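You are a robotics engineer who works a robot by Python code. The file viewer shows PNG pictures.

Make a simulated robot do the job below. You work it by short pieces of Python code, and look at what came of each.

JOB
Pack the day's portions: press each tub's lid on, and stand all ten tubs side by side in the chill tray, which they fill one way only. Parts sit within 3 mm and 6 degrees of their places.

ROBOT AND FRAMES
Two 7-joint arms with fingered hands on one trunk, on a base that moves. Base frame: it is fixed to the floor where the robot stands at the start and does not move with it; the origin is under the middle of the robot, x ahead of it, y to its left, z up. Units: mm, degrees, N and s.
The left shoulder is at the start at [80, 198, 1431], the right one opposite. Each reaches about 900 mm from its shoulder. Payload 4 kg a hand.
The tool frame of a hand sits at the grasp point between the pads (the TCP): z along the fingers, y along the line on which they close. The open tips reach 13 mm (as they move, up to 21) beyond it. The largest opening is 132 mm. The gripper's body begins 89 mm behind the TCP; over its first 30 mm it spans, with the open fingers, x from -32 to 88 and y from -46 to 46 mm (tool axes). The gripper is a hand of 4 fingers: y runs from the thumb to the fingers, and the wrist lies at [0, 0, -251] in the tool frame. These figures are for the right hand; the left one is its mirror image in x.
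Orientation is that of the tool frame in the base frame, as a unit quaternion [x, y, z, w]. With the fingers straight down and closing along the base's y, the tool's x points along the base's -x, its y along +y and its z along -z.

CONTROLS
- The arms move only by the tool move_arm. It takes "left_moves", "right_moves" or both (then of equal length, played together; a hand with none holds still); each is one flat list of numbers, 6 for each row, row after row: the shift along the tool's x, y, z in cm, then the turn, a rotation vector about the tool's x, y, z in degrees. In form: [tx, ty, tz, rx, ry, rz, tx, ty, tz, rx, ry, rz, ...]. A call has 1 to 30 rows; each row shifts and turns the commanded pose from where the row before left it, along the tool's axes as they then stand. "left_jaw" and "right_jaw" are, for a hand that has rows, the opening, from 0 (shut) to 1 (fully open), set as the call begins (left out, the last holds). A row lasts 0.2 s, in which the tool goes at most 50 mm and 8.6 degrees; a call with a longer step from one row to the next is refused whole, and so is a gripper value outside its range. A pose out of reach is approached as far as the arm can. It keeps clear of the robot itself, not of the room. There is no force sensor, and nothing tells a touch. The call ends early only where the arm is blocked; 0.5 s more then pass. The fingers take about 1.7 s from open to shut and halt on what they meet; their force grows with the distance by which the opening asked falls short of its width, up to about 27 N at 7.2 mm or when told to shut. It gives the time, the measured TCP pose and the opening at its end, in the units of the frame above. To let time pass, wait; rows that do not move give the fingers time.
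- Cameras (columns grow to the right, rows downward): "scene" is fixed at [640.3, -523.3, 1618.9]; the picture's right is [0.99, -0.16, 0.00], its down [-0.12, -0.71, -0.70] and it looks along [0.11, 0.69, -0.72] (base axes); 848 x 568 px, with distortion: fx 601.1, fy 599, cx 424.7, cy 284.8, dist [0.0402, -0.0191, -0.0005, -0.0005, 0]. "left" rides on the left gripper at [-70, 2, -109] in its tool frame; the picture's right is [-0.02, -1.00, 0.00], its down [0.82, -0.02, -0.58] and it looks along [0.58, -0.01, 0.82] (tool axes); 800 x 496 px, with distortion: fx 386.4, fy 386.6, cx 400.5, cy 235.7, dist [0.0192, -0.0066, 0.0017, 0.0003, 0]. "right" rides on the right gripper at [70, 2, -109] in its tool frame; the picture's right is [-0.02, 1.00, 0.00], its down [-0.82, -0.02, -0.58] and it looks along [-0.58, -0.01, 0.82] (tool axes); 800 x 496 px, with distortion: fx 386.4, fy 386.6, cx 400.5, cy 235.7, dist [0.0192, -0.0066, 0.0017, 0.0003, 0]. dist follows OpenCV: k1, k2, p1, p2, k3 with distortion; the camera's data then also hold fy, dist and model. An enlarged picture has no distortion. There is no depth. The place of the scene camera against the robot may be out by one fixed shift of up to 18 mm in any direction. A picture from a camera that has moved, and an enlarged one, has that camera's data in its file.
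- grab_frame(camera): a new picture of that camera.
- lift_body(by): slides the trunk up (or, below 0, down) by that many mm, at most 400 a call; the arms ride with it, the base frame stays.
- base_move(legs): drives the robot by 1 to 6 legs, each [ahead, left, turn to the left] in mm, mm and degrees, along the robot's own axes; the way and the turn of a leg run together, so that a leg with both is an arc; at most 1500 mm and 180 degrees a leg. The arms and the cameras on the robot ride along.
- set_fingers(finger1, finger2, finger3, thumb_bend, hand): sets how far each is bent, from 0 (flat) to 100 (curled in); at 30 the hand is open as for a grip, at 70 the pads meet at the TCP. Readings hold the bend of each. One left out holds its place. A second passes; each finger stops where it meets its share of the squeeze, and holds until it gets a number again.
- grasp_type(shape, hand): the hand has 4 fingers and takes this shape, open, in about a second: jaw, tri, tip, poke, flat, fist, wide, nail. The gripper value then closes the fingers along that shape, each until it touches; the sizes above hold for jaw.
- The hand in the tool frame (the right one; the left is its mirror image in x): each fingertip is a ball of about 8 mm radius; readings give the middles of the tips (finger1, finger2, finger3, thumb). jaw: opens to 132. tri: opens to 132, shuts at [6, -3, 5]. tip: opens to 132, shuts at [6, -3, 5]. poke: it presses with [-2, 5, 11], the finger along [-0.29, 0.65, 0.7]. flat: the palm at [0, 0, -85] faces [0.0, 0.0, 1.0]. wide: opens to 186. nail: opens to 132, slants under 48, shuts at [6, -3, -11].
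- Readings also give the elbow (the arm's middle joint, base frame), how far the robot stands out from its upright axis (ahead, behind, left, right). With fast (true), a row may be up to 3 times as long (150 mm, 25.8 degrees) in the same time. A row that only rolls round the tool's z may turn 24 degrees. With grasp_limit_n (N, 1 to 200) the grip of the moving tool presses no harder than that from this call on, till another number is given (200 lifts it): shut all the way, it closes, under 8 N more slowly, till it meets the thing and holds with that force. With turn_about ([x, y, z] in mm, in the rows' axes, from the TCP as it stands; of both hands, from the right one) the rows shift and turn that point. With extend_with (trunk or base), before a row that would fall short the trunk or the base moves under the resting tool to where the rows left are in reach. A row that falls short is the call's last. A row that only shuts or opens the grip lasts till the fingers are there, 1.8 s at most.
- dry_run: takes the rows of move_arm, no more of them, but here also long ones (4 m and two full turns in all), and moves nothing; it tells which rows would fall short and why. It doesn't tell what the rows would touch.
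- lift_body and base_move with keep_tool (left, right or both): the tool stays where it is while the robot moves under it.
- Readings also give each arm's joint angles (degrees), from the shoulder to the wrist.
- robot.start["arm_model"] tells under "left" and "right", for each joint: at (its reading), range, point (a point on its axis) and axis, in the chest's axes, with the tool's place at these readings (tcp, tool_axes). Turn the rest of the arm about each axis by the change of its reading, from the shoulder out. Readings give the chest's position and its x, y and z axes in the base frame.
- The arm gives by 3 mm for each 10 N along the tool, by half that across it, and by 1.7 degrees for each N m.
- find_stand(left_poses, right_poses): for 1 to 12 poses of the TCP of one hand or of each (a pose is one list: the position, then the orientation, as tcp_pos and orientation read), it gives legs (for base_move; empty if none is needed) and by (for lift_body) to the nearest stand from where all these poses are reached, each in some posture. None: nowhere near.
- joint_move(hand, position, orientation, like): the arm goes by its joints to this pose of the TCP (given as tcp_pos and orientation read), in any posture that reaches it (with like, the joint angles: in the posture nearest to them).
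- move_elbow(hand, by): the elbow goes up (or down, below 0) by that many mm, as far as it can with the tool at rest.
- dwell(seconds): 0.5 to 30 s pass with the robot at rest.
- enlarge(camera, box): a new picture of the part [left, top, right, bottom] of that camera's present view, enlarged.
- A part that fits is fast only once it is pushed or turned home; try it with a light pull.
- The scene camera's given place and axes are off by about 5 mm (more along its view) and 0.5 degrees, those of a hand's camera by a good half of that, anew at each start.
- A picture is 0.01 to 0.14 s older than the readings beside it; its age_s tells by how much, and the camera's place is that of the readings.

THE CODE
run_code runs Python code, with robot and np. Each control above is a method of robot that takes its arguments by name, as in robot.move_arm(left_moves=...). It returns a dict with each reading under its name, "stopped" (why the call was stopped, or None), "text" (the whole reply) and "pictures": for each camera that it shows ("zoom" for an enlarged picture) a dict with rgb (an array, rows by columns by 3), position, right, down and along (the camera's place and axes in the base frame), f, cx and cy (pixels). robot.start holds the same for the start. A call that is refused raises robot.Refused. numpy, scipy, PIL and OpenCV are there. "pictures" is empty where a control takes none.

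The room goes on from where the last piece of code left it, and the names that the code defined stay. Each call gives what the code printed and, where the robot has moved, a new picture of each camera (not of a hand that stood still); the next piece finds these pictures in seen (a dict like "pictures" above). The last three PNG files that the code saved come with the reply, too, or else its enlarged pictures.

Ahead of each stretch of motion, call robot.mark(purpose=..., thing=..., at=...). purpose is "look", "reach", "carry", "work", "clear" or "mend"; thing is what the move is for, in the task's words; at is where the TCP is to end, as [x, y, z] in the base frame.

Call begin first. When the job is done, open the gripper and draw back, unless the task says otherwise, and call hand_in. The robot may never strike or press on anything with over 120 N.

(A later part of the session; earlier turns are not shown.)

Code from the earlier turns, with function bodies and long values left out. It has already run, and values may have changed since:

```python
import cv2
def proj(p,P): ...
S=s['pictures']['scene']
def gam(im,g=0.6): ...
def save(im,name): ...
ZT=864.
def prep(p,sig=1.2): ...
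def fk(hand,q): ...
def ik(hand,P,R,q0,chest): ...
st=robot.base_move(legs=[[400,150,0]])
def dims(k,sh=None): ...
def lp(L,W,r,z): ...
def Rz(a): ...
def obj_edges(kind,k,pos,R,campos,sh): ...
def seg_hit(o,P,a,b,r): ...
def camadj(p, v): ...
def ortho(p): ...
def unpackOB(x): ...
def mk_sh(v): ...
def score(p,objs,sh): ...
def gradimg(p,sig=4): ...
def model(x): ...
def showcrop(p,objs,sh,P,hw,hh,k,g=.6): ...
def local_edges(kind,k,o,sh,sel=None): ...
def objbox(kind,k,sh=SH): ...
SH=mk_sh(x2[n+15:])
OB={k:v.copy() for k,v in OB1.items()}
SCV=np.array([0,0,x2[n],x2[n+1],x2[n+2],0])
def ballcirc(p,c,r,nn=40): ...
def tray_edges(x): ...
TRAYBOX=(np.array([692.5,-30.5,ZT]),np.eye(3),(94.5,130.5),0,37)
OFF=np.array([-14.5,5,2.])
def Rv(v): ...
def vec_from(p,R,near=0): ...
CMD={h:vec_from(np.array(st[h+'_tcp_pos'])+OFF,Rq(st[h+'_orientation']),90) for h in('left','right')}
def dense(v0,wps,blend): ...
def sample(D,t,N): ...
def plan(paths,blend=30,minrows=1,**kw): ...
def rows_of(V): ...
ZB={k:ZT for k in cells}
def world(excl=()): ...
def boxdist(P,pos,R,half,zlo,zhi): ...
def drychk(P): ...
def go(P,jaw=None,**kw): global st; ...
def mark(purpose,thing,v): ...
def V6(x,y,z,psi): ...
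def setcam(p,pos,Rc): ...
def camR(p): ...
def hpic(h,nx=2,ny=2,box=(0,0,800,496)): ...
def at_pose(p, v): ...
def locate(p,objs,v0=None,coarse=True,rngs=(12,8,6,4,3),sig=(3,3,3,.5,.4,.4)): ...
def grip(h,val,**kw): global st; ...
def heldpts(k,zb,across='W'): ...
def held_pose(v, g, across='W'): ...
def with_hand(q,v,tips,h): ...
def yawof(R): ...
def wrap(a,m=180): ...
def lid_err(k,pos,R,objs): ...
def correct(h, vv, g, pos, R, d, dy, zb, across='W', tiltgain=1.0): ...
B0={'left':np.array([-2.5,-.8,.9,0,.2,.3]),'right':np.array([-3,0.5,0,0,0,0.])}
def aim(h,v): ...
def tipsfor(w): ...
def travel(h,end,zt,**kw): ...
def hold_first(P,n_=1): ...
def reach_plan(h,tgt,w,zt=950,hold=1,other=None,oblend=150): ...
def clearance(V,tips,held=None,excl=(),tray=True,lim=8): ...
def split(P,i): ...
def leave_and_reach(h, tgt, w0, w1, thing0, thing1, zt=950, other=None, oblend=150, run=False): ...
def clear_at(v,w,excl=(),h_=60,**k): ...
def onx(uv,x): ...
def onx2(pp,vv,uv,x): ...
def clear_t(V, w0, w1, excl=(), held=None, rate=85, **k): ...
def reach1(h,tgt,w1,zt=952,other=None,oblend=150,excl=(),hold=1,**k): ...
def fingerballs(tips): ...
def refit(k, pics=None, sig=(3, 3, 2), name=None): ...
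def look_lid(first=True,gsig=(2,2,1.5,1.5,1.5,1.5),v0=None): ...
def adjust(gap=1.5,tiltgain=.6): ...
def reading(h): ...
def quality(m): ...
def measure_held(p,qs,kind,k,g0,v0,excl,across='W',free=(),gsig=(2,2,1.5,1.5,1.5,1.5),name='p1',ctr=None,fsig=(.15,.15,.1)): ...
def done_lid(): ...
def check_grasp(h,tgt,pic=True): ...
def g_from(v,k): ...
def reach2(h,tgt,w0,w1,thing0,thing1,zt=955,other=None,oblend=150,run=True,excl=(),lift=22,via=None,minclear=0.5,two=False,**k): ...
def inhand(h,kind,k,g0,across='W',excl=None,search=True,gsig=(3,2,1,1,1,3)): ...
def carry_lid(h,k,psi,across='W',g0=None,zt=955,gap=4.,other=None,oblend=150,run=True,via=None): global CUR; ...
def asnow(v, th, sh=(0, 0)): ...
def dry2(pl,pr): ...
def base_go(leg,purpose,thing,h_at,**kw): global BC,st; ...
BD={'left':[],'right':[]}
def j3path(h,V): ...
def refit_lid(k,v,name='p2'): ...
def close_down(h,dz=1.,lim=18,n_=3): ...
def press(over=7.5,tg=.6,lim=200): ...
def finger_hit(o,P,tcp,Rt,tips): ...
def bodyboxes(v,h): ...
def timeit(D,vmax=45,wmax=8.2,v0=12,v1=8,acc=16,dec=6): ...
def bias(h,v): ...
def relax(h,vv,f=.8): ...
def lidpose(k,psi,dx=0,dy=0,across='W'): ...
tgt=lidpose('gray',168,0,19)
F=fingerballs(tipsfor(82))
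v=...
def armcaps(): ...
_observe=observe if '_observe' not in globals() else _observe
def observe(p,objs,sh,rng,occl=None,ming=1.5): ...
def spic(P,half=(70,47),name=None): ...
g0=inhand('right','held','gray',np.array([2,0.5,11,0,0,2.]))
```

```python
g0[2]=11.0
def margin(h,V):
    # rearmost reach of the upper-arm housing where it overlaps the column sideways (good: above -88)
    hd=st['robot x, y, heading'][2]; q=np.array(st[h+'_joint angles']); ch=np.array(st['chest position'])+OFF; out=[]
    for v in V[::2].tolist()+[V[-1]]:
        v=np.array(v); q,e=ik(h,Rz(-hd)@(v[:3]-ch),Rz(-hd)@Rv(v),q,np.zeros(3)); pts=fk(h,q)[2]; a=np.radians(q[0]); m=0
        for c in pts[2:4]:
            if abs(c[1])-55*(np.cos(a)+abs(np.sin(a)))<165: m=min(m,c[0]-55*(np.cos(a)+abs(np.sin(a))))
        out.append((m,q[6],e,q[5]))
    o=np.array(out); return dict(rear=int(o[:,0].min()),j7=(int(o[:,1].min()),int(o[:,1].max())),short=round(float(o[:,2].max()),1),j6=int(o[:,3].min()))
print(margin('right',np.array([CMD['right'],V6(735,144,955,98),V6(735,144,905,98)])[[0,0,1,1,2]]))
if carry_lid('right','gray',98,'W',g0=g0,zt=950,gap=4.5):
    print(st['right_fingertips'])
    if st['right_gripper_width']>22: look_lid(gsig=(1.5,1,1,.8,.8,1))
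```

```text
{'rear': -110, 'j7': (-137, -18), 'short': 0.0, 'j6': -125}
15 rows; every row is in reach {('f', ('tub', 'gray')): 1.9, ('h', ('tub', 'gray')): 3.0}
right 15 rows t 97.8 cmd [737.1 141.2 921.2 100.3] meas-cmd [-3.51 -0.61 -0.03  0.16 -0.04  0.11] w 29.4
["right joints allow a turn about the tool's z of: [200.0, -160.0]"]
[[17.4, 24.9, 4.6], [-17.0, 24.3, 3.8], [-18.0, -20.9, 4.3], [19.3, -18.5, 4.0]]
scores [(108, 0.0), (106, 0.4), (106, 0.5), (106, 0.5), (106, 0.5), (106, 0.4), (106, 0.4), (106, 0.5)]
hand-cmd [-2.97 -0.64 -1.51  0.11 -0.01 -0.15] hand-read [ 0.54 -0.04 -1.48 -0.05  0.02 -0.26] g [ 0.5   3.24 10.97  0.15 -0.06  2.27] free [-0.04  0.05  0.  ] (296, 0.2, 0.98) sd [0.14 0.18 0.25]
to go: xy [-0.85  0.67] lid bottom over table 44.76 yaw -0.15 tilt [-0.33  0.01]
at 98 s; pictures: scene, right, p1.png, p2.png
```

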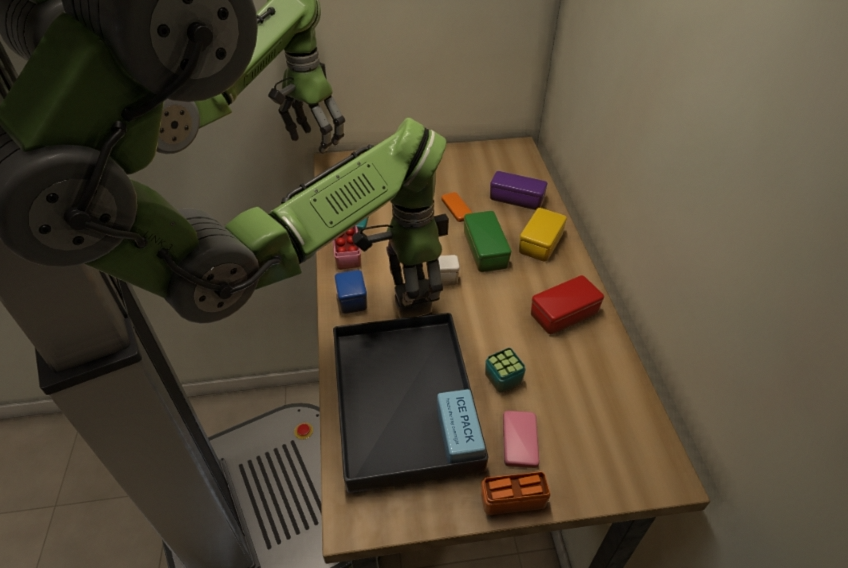

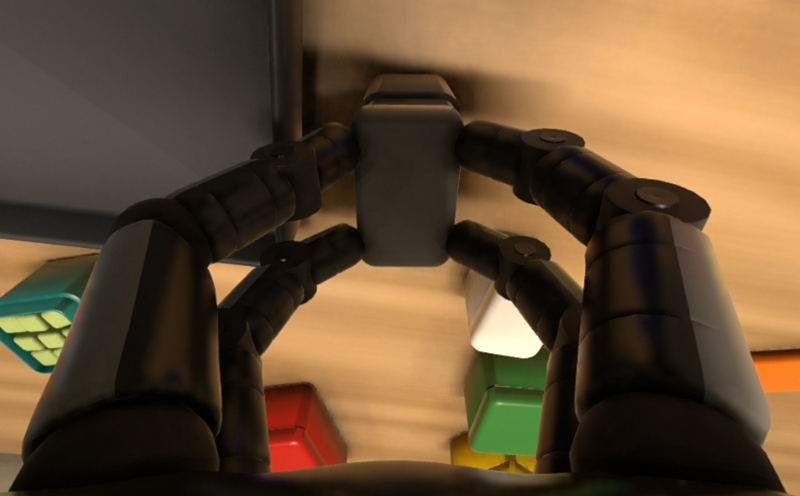

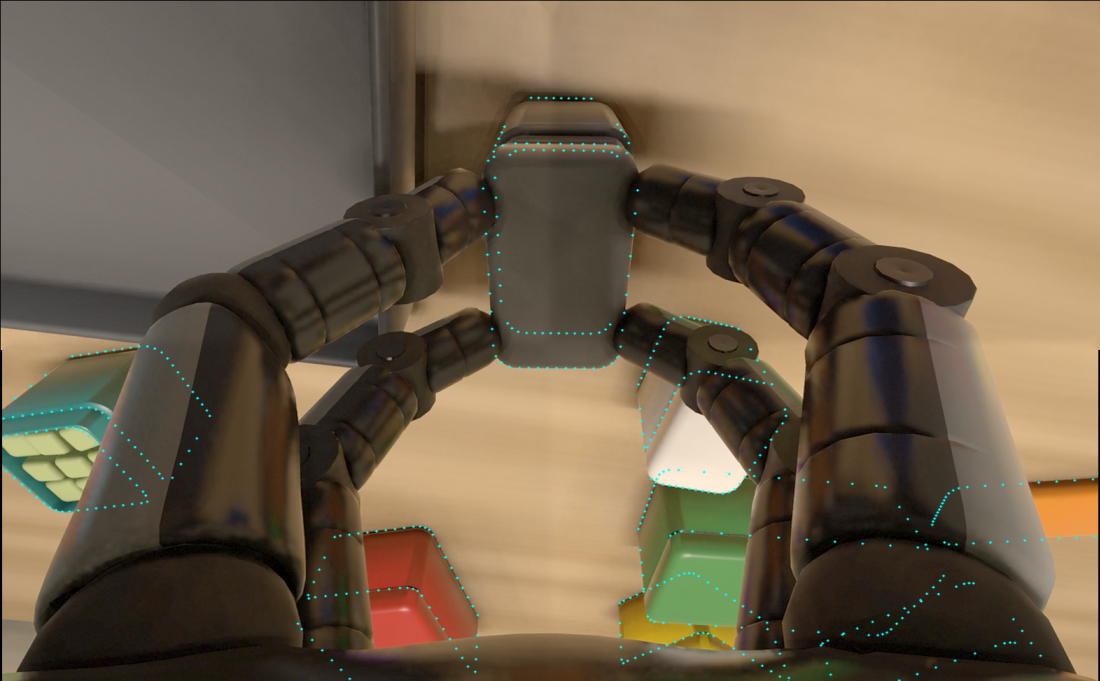

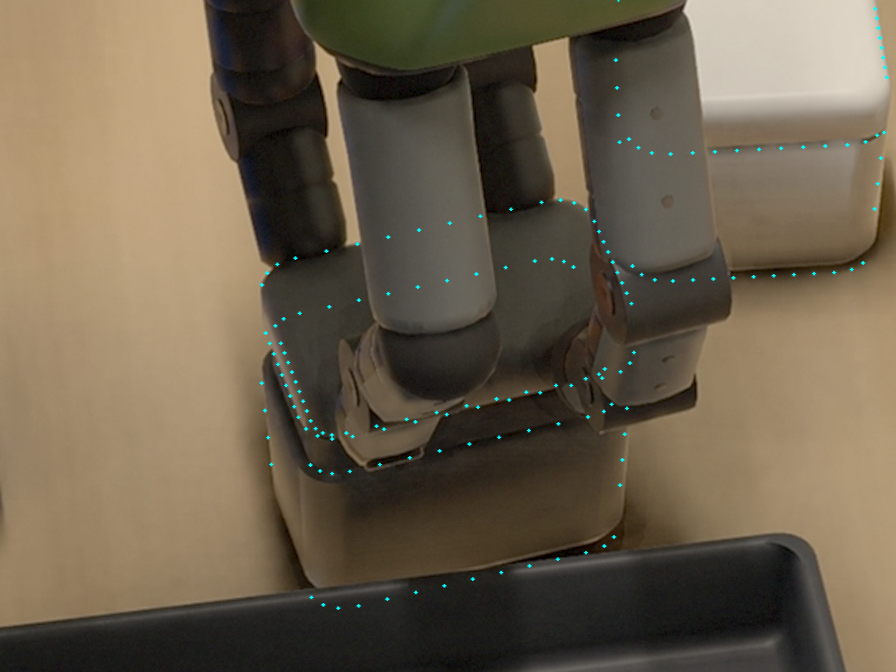

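```python
press(lim=22)
```

```text
step [ -0.56   0.16 -19.07  -0.15   0.     0.2 ]
right 9 rows t 100.0 cmd [736.6 141.4 908.2 100.1] meas-cmd [-2.35 -0.37  0.74  0.31  0.07 -0.07] w 29.8
["right joints allow a turn about the tool's z of: [200.0, -150.0]"]
scores [(77, 0.0), (76, 0.2), (76, 0.4), (76, 0.3), (75, 0.4), (75, 0.3), (75, 0.3), (74, 0.3)]
hand-cmd [-2.92 -0.3   0.75  0.44  0.2  -0.41] hand-read [-0.57  0.07  0.01  0.13  0.12 -0.34] g [ 0.28  3.38 10.96  0.53 -0.16  2.43] free [-1.42 -0.29 -0.03] (255, 0.2, 0.98) sd [0.22 0.24 0.3 ]
to go: xy [-1.92 -0.4 ] lid bottom over table 33.96 yaw -0.2 tilt [-0.56  0.15]
at 100 s; pictures: scene, right, p1.png, p2.png
```

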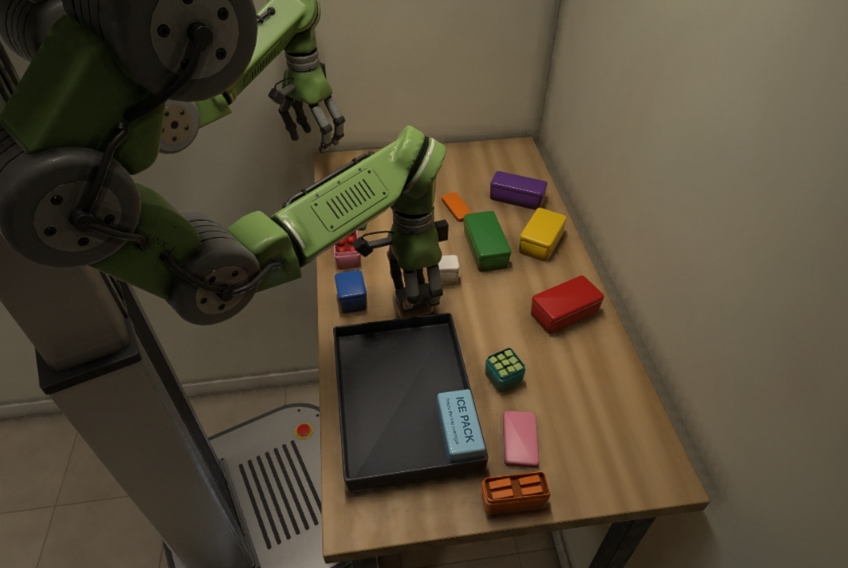

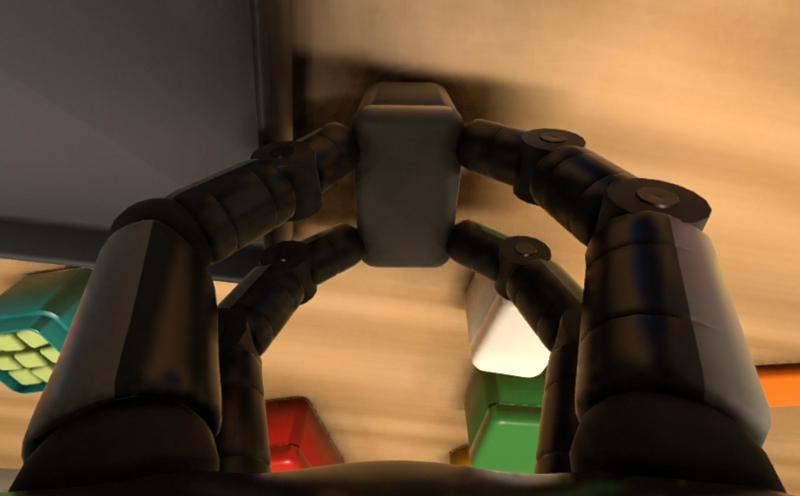

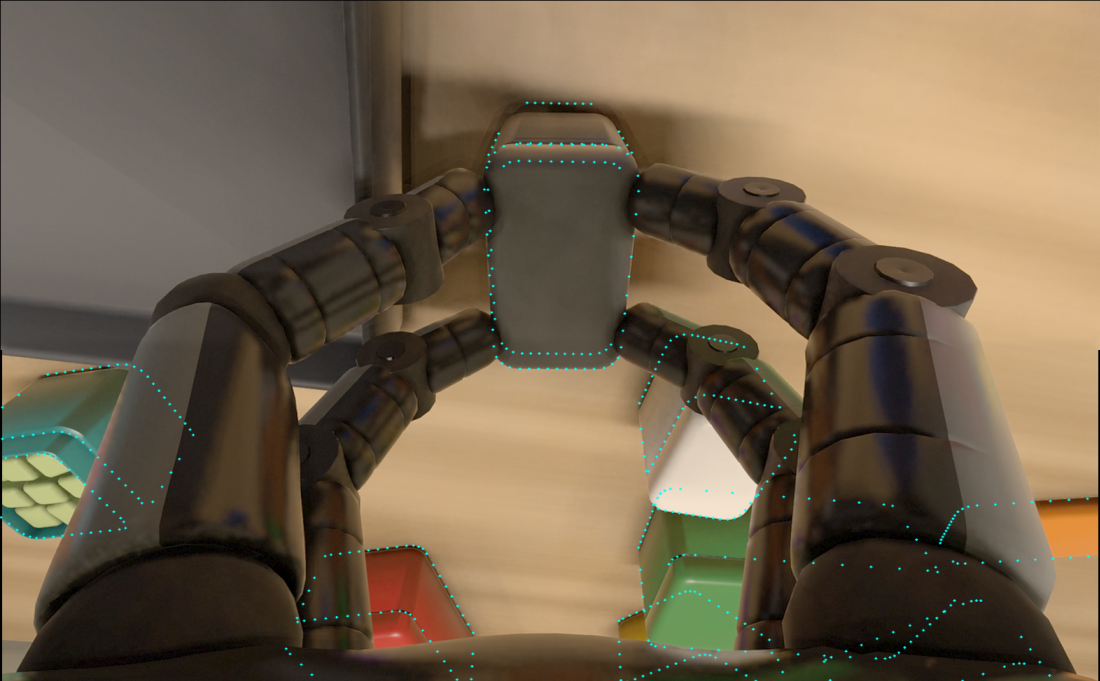

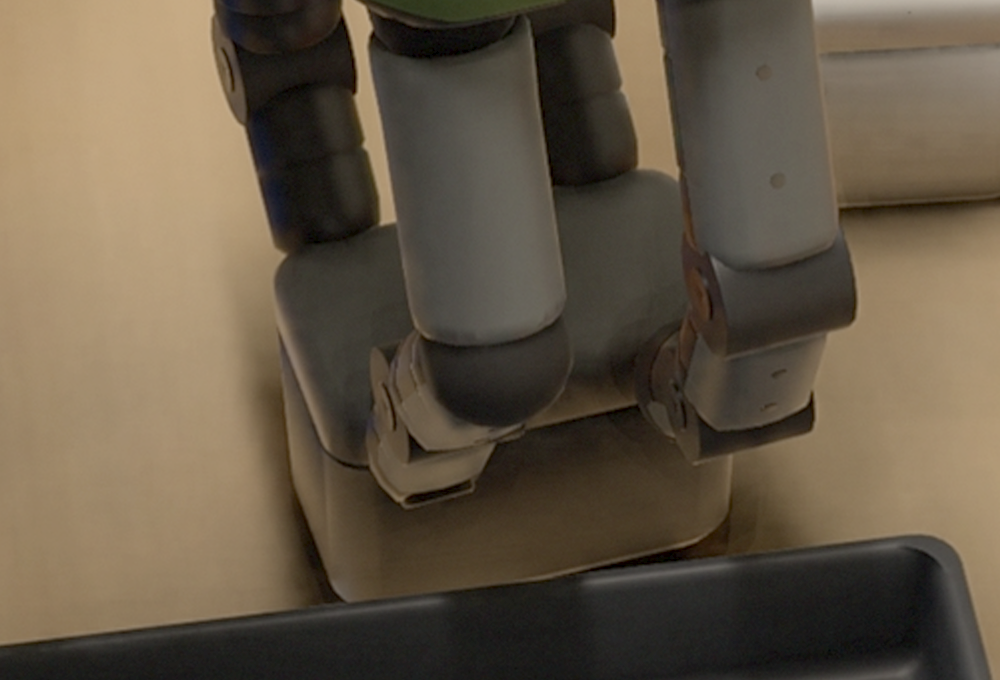

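```python
done_lid()
for dy,w in((0,56),(-6,68),(-10,76),(-14,84),(-18,92)):
    print(dy,w,clear_at(lidpose('pink',167,0,dy),w),clear_at(lidpose('pink',167,-8,dy),w))
tgt=lidpose('pink',167,0,-13); via=V6(840,60,950,130)
end=aim('right',tgt); wps,bl=travel('right',end,950); wps.insert(1,via); bl.insert(1,(150,150)); P=plan({'right':wps},blend=bl); print(margin('right',P['right']))
reach2('right',tgt,48,82,'gray tub','pink lid',zt=950,via=via,run=False,two=True)
```

```text
0 56 {('f', ('lid', 'pink')): 4.6, ('f', 'tray'): -6.7} {('f', ('lid', 'pink')): 4.6, ('f', 'tray'): -5.1}
-6 68 {('f', ('lid', 'pink')): 4.6, ('f', 'tray'): -4.1} {('f', ('lid', 'pink')): 4.6, ('f', 'tray'): -2.4}
-10 76 {('f', ('lid', 'pink')): 4.6, ('f', 'tray'): -2.0} {('f', ('lid', 'pink')): 4.6, ('f', 'tray'): -0.2}
-14 84 {('f', ('lid', 'pink')): 4.6, ('f', 'tray'): 0.0} {('f', ('lid', 'pink')): 4.6, ('f', 'tray'): 1.9}
-18 92 {('f', ('lid', 'pink')): 4.6, ('f', 'tray'): 1.8} {('f', ('lid', 'pink')): 4.6, ('f', 'tray'): 3.6}
{'rear': -113, 'j7': (-145, -27), 'short': 0.0, 'j6': -133}
16 rows; every row is in reach | up {('f', ('closed', 'gray')): 2.8, ('f', 'tray'): -1.4} | on {('f', 'tray'): -0.5, ('f', ('lid', 'pink')): 4.6}
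at 100 s; pictures: scene
```

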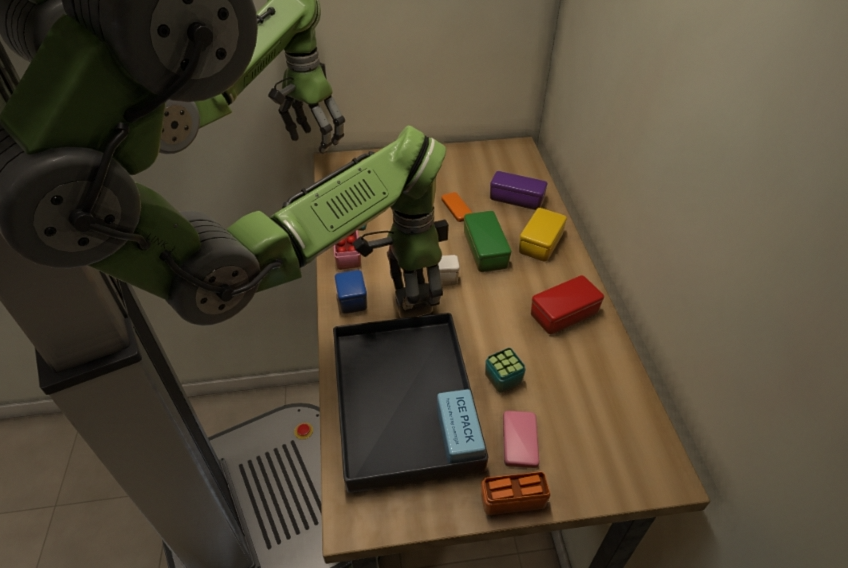

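```python
ICEBOX=(np.array([759,-108.5,ZT]),np.eye(3),(24,48),0,55)
TB={'tray':TRAYBOX,'ice':ICEBOX}
for dy,w in((-16,88),(-20,96),(-23,102)):
    print(dy,w,clear_at(lidpose('pink',167,-8,dy),w,tray=TB),clear_at(lidpose('pink',167,-12,dy),w,tray=TB))
tgt=lidpose('pink',167,-8,-20); via=V6(850,70,950,130)
if reach2('right',tgt,42,96,'gray tub','pink lid',zt=950,via=via,two=True,tray=TB,minclear=0.3):
    v=check_grasp('right',tgt); print(st['right_fingertips'])
```

```text
-16 88 {('f', ('lid', 'pink')): 4.6, ('f', 'tray'): 2.7, ('f', 'ice'): 6.1} {('f', ('lid', 'pink')): 4.6, ('f', 'tray'): 3.7, ('f', 'ice'): 7.0}
-20 96 {('f', ('lid', 'pink')): 4.6, ('f', 'tray'): 4.5} {('f', ('lid', 'pink')): 4.6, ('f', 'tray'): 5.4}
-23 102 {('f', ('lid', 'pink')): 4.6, ('f', 'tray'): 5.8} {('f', ('lid', 'pink')): 4.6, ('f', 'tray'): 6.8}
16 rows; every row is in reach | up {('f', ('closed', 'gray')): -0.2, ('f', 'tray'): 1.5} | on {('f', 'tray'): 4.5, ('f', ('lid', 'pink')): 4.6}
at 100 s; pictures: scene
```

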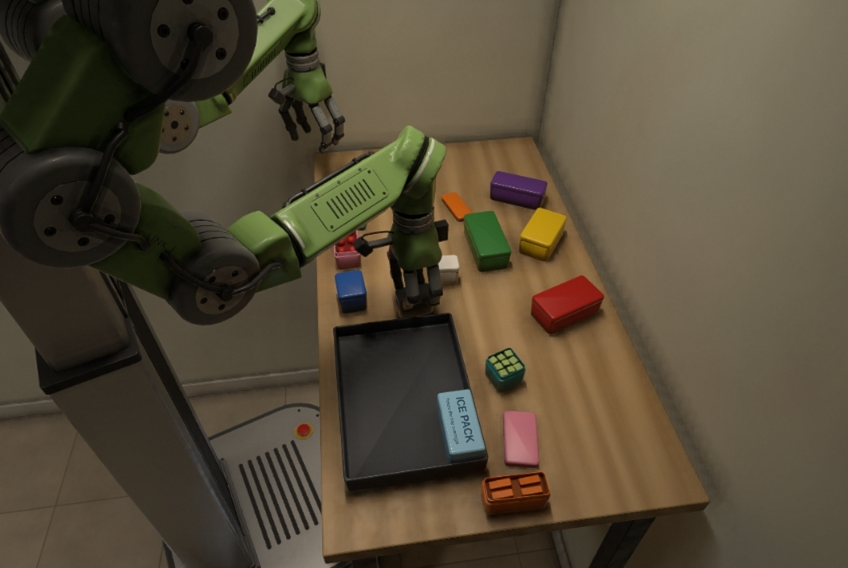

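```python
if reach2('right',tgt,44,96,'gray tub','pink lid',zt=950,via=via,two=True,tray=TB,minclear=0.3):
    v=check_grasp('right',tgt); print(st['right_fingertips'])
```

```text
16 rows; every row is in reach | up {('f', ('closed', 'gray')): 0.8, ('f', 'tray'): 0.5} | on {('f', 'tray'): 4.5, ('f', ('lid', 'pink')): 4.6}
right 3 rows t 102.1 cmd [751.9 131.7 945.3 104.2] meas-cmd [-4.94 -1.09 -2.45  0.07 -0.36 -0.11] w 44.7
["right joints allow a turn about the tool's z of: [210.0, -160.0]"]
right 13 rows t 105.0 cmd [ 866.6 -116.5  876.1  166.7] meas-cmd [-1.81 -3.69  0.49 -0.14 -0.1   0.25] w 94.9
["right joints allow a turn about the tool's z of: [320.0, -30.0]"]
hand-cmd [-1.95 -0.36 -0.53 -0.26  0.14 -0.02] hand-read [-0.14  3.34 -1.02 -0.12  0.24 -0.27] (131, 0.37, 0.95) off target [ 1.3 -0.4 -0.1 -0.3  0.3 -0.1]
[[18.0, 56.0, 4.9], [-17.7, 55.4, 5.2], [-17.7, -56.3, 4.8], [18.7, -56.3, 5.0]]
at 105 s; pictures: scene, right, p3.png
```

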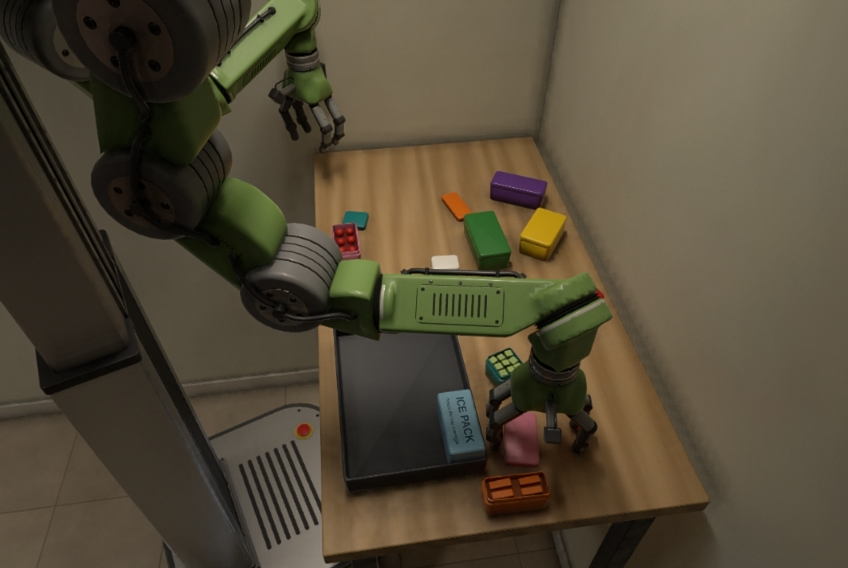

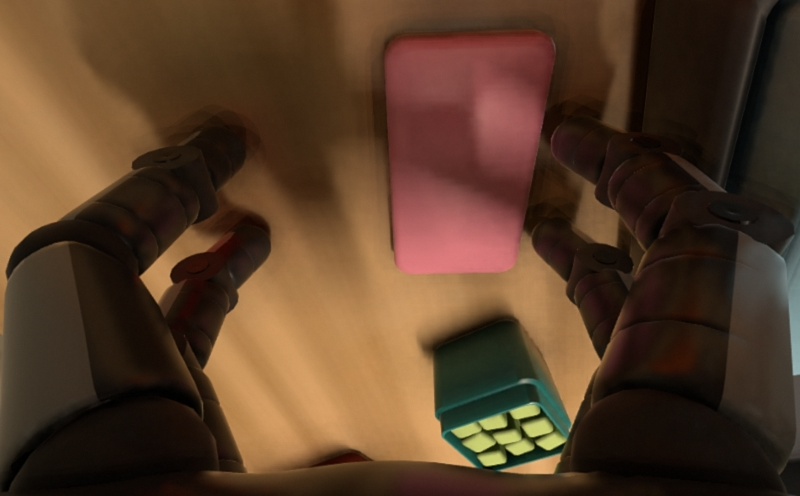

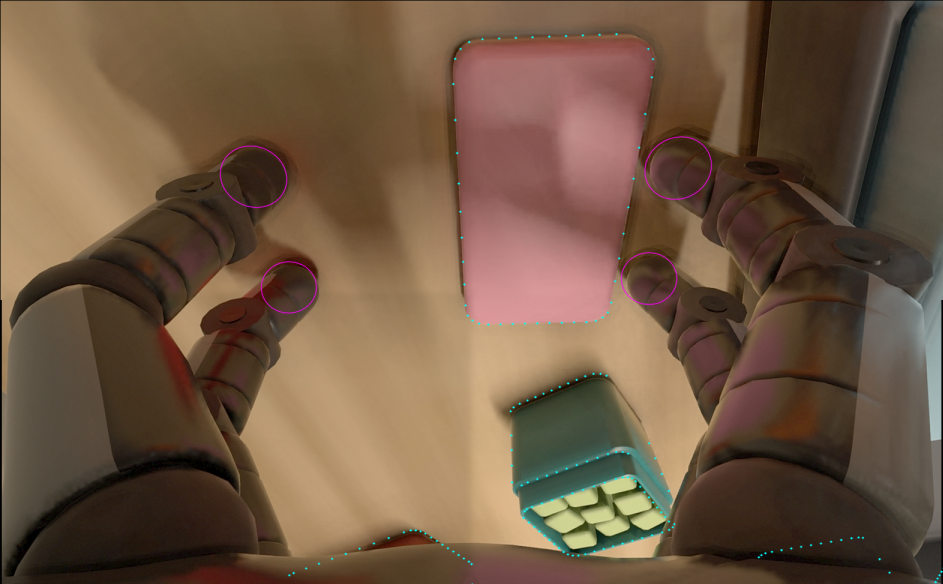

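```python
g0=g_from(v,'pink'); g0[1]=0.5
grip('right',0,grasp_limit_n=22)
g0=inhand('right','held','pink',g0); g0[3:5]=0
```

```text
t 107.7 w 41.8 [[17.2, 28.4, 5.4], [-18.7, 27.6, 5.6], [-17.9, -27.4, 4.6], [19.4, -29.6, 4.3]] None
in hand [ 9.02  1.06 11.   -0.09  0.1  -0.13] (41, 0.17, 0.98)
at 108 s; pictures: scene, right, p3.png
```

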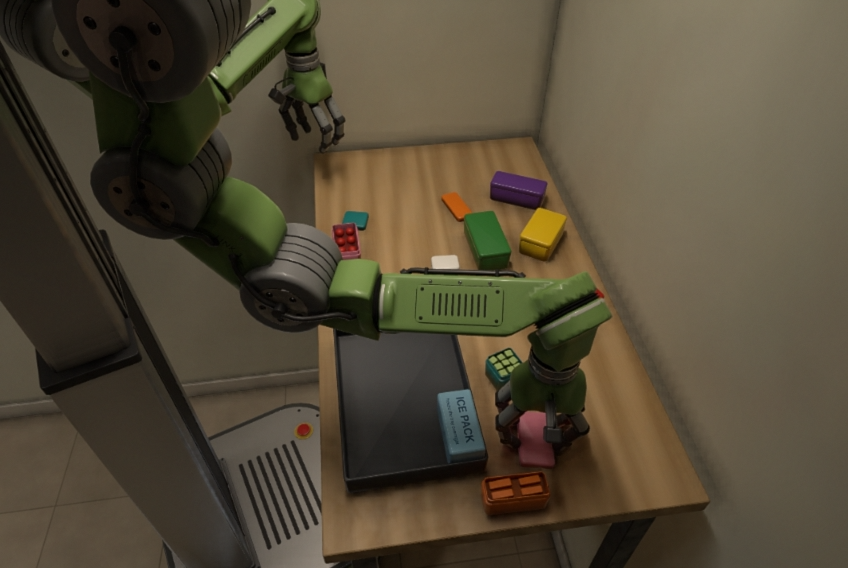

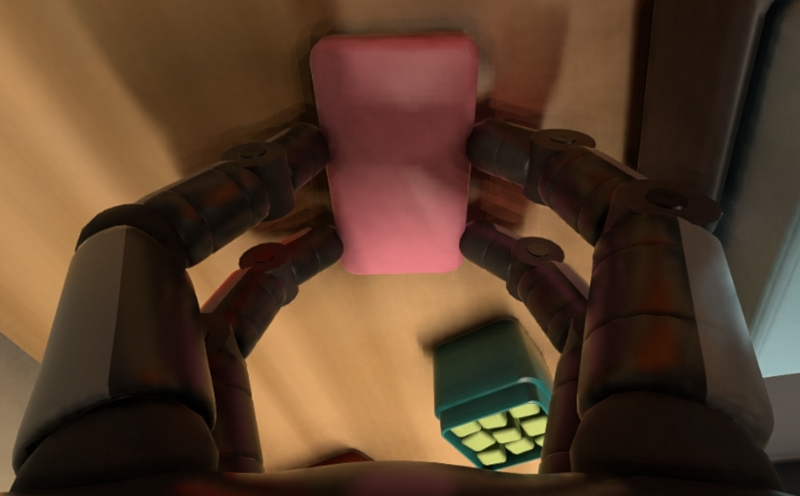

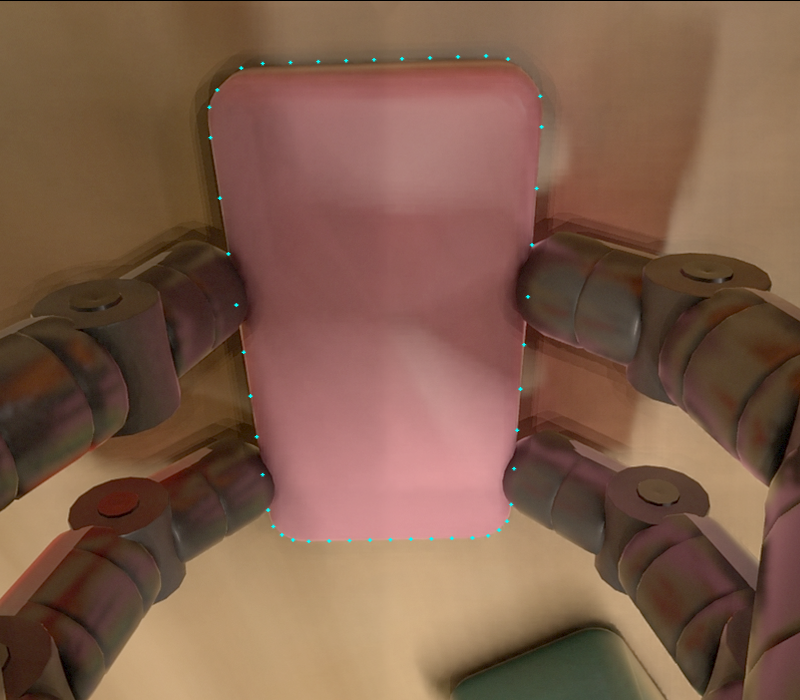

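```python
g0[2]=11.6; g0[0]=8.5; via=V6(830,190,955,175)
carry_lid('right','pink',181,'W',g0=g0,zt=955,gap=4.5,via=via,run=False)
t_=V6(633,310,920,181); wps,bl=travel('right',t_,955); wps.insert(1,via); bl.insert(1,(120,120)); print(margin('right',plan({'right':wps},blend=bl)['right']))
if carry_lid('right','pink',181,'W',g0=g0,zt=955,gap=4.5,via=via):
    if st['right_gripper_width']>35: look_lid(gsig=(1.5,1,.7,.6,.6,1))
```

```text
18 rows; every row is in reach {('f', ('tub', 'pink')): 1.3, ('h', ('tub', 'pink')): 2.9}
{'rear': -71, 'j7': (-144, -68), 'short': 0.0, 'j6': -133}
18 rows; every row is in reach {('f', ('tub', 'pink')): 1.3, ('h', ('tub', 'pink')): 2.9}
right 18 rows t 111.8 cmd [637.4 309.7 921.8 180.6] meas-cmd [-3.61 -1.51 -0.33  0.02 -0.14  0.25] w 41.3
["right joints allow a turn about the tool's z of: [250.0, -110.0]"]
scores [(90, 0.0), (89, 0.1), (89, 0.1), (89, 0.1), (89, 0.1), (88, 0.1), (88, 0.1), (88, 0.1)]
hand-cmd [-1.69 -1.97 -1.03  0.08  0.3   0.24] hand-read [ 1.91 -0.46 -0.71  0.06  0.44 -0.01] g [ 8.4   0.87 11.05  0.35  0.42 -0.05] free [ 0.   -0.05 -0.01] (171, 0.23, 0.99) sd [0.13 0.51 0.44]
to go: xy [-1.87  1.79] lid bottom over table 45.68 yaw 0.04 tilt [-0.21 -0.02]
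at 112 s; pictures: scene, right, p1.png, p2.png
```

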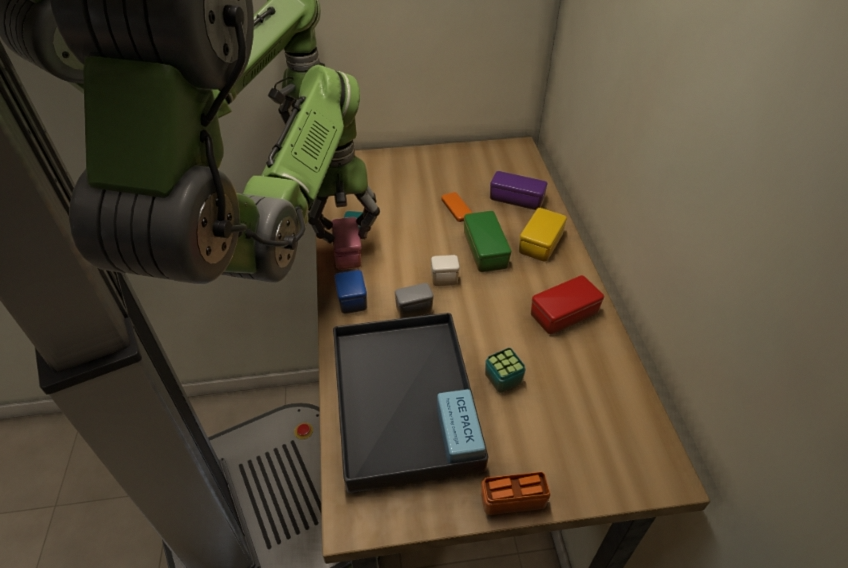

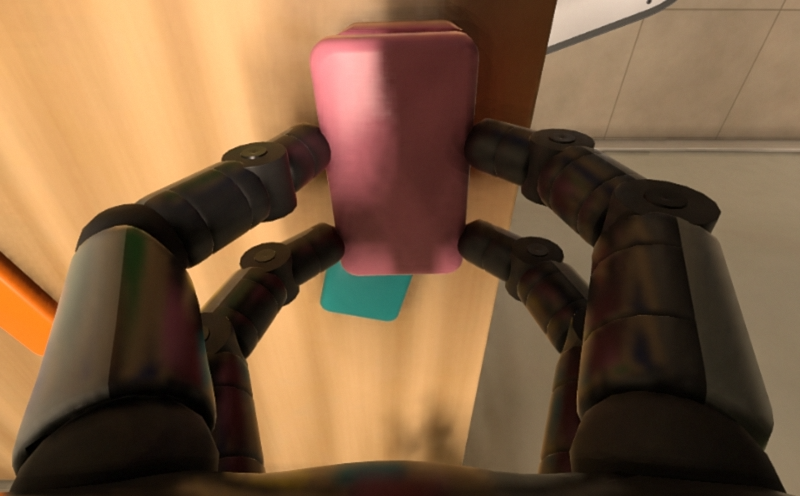

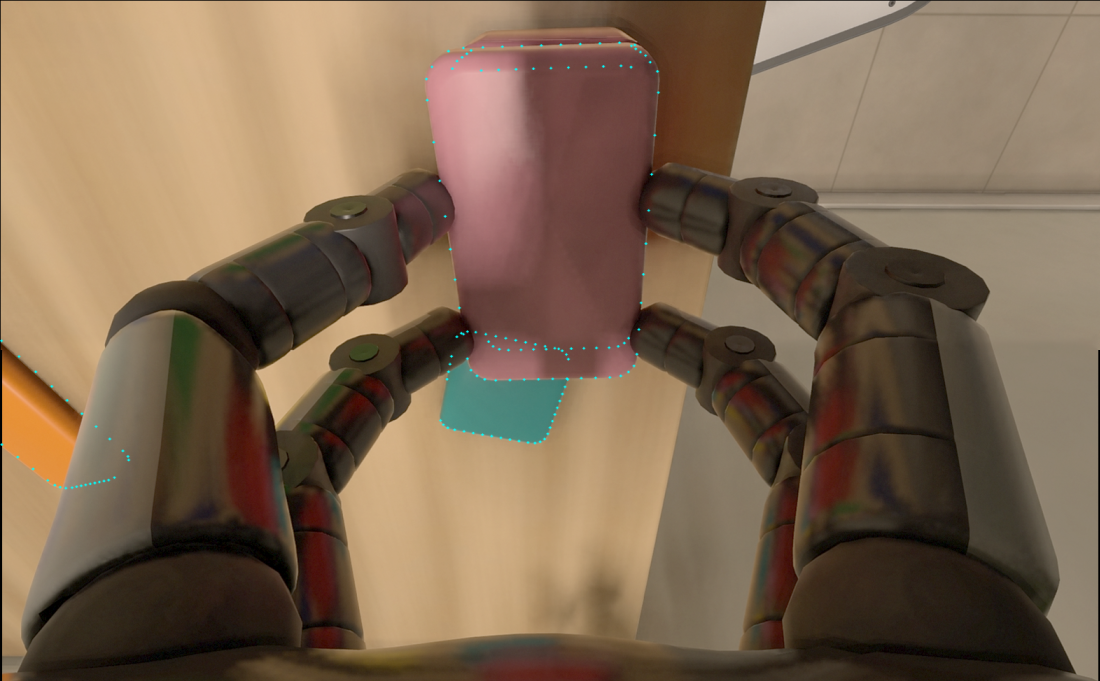

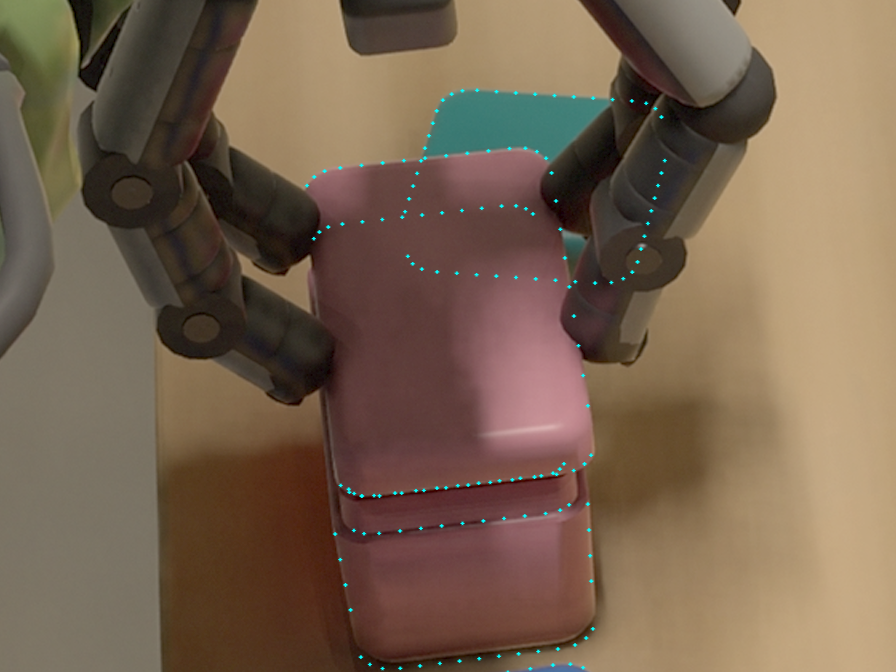

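```python
def overlay_tub(p,vv,k,box,kk=3):
    q=at_pose(p,vv); t=OB['tub',k]; L,W=dims(k); R_=Rz(t[2]); c=np.array([t[0],t[1],ZB[k]])
    x0,y0,x1,y1=box; im=cv2.resize(gam(q['rgb'])[y0:y1,x0:x1],None,fx=kk,fy=kk,interpolation=cv2.INTER_CUBIC)
    for P_,col in((lp(L,W,SH['r'],SH['Hb']),(0,255,255)),(lp(L-2*SH['tp'],W-2*SH['tp'],SH['r'],0),(255,255,0)),(lp(L-4,W-4,SH['rn'],SH['Hb']),(0,255,0))):
        for u,v_ in (proj(q,P_@R_.T+c)-[x0,y0]+.5)*kk-.5: cv2.circle(im,(int(u*16),int(v_*16)),28,col,-1,cv2.LINE_AA,4)
    return im
save(overlay_tub(CUR['p'],CUR['vv'],'pink',(590,0,970,150)),'p3')
```

```text
at 112 s; pictures: p3.png
```

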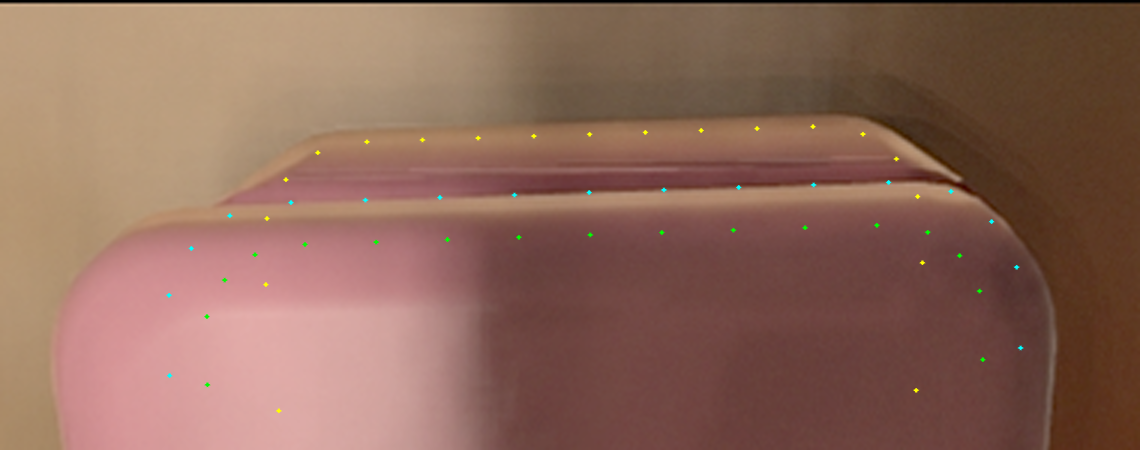

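```python
CUR['vv'][1]+=1.05; CUR['pos'][1]+=1.05; CUR['d'][1]-=1.05; CUR['vv'][2]-=.6; CUR['pos'][2]-=.6; BD['right'][-1]=(CMD['right'].copy(),CUR['vv']-CMD['right'])
press(lim=22)
```

```text
step [ -0.67   0.06 -19.48   0.04  -0.01   0.12]
right 9 rows t 113.9 cmd [636.7 309.8 908.4 180.7] meas-cmd [-3.64 -0.77  0.75 -0.02 -0.05  0.05] w 42.0
["right joints allow a turn about the tool's z of: [250.0, -110.0]"]
scores [(93, 0.0), (93, 0.0), (93, 0.0), (93, 0.0), (93, 0.0), (93, 0.0), (93, 0.0), (92, 0.0)]
hand-cmd [-2.32 -0.72  0.74 -0.    0.37 -0.  ] hand-read [ 1.32  0.06 -0.    0.02  0.42 -0.05] g [ 8.72  0.94 10.14  0.74  0.63 -0.01] free [ 0.21 -0.58  0.04] (151, 0.23, 0.98) sd [0.14 0.47 0.41]
to go: xy [-0.31  0.25] lid bottom over table 34.88 yaw 0.18 tilt [-0.72  0.12]
at 114 s; pictures: scene, right, p1.png, p2.png
```

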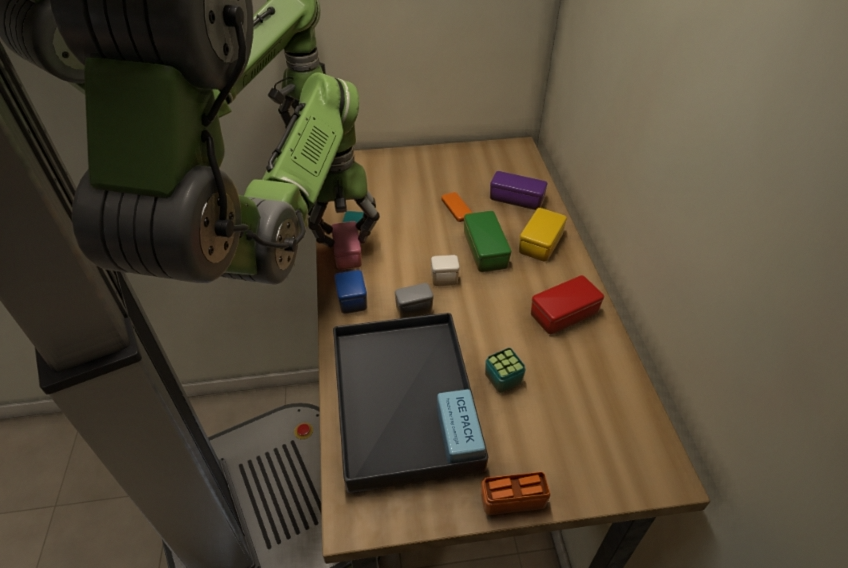

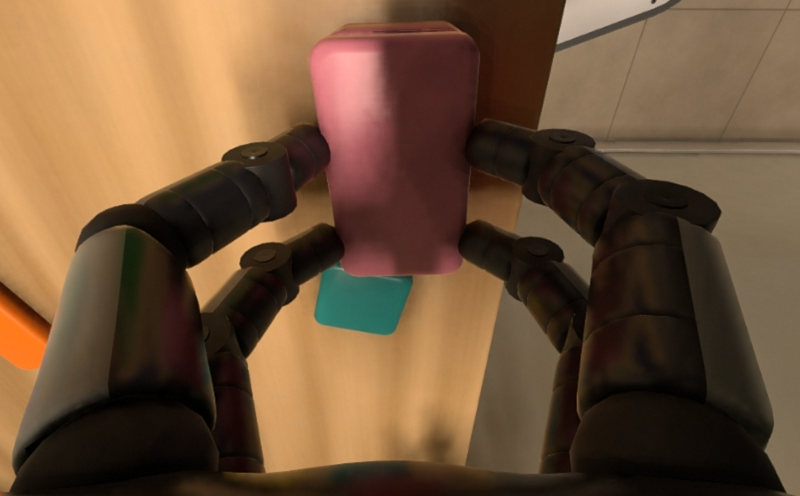

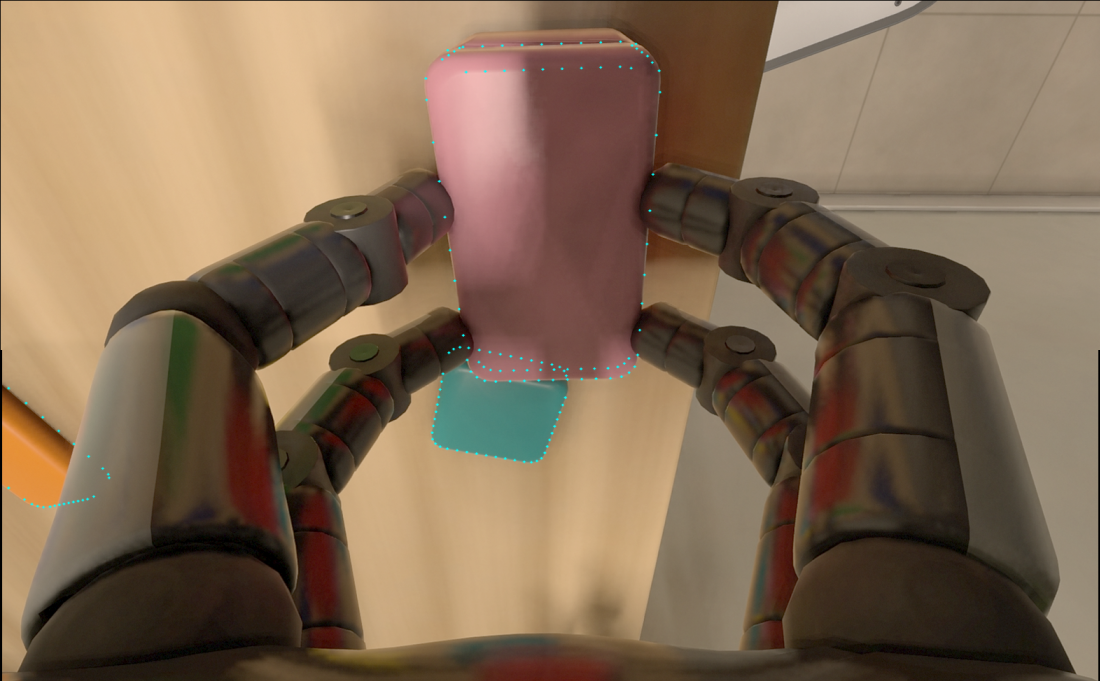

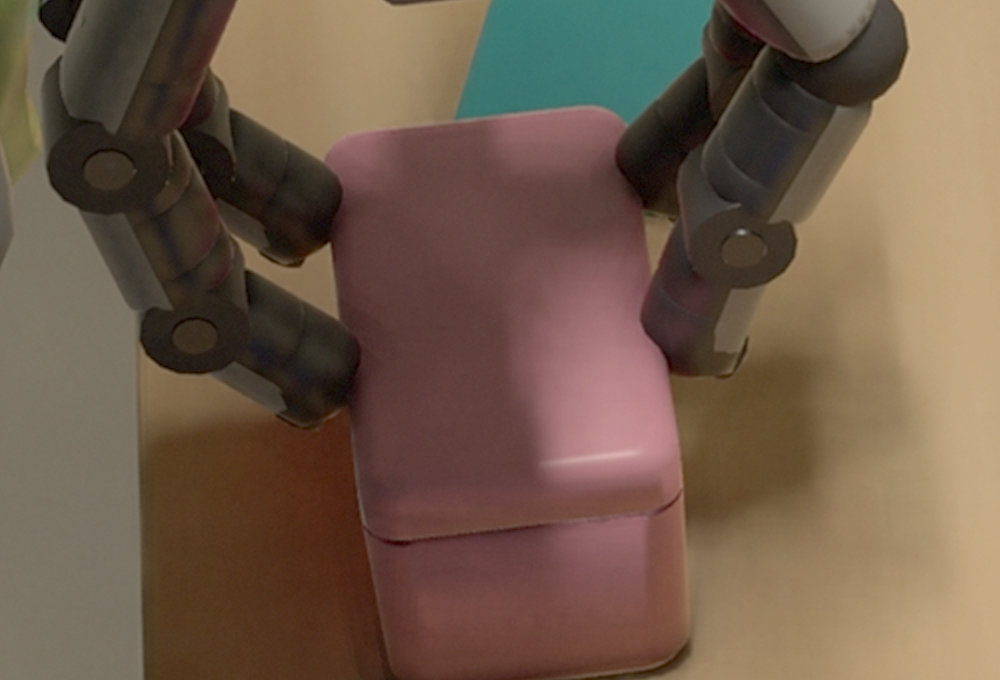

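```python
done_lid()
tgt=lidpose('teal',165)
def armpts(h,q):
    hd=st['robot x, y, heading'][2]; ch=np.array(st['chest position'])+OFF; t,Rr,pts=fk(h,q); W_=lambda a:ch+Rz(hd)@a
    a6=None; chain=[W_(pts[1]),W_(pts[2]),W_(pts[3]),W_(pts[5]),W_(t)]
    return np.vstack([np.linspace(a,b,15) for a,b in zip(chain[:-1],chain[1:])])
def armgap(h,v):
    o='left' if h=='right' else 'right'; hd=st['robot x, y, heading'][2]; ch=np.array(st['chest position'])+OFF
    q,e=ik(h,Rz(-hd)@(v[:3]-ch),Rz(-hd)@Rv(v),st[h+'_joint angles'],np.zeros(3)); A=armpts(h,q); B=armpts(o,st[o+'_joint angles'])
    D=np.linalg.norm(A[:,None]-B[None],axis=2); i,j=np.unravel_index(D.argmin(),D.shape); return round(D.min()),A[i].round(),B[j].round()
print(armgap('right',tgt),armgap('right',tgt+[0,0,70,0,0,0]))
if reach2('right',tgt,58,58,'pink tub','teal lid',zt=945):
    v=check_grasp('right',tgt); print(st['right_fingertips'])
```

```text
(177, array([ 655.,  390., 1127.]), array([ 531.,  499., 1191.])) (164, array([ 655.,  390., 1197.]), array([ 546.,  513., 1195.]))
9 rows; every row is in reach {('f', ('closed', 'pink')): 5.2, ('f', ('lid', 'teal')): 5.6}
right 9 rows t 116.9 cmd [658.4 390.4 876.3 164.5] meas-cmd [-4.04  1.39  0.22  0.1  -0.19  0.04] w 58.6
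["right joints allow a turn about the tool's z of: [240.0, -120.0]"]
hand-cmd [-1.95  1.34 -1.15  0.05  0.82 -0.08] hand-read [ 2.09 -0.05 -1.37 -0.05  1.02 -0.12] (59, 0.3, 0.97) off target [ 1.3  1.4 -0.6 -0.   0.9 -0.2]
[[17.5, 37.0, 4.8], [-18.1, 35.6, 5.0], [-18.4, -37.6, 4.2], [19.3, -36.7, 4.5]]
at 117 s; pictures: scene, right, p3.png
```

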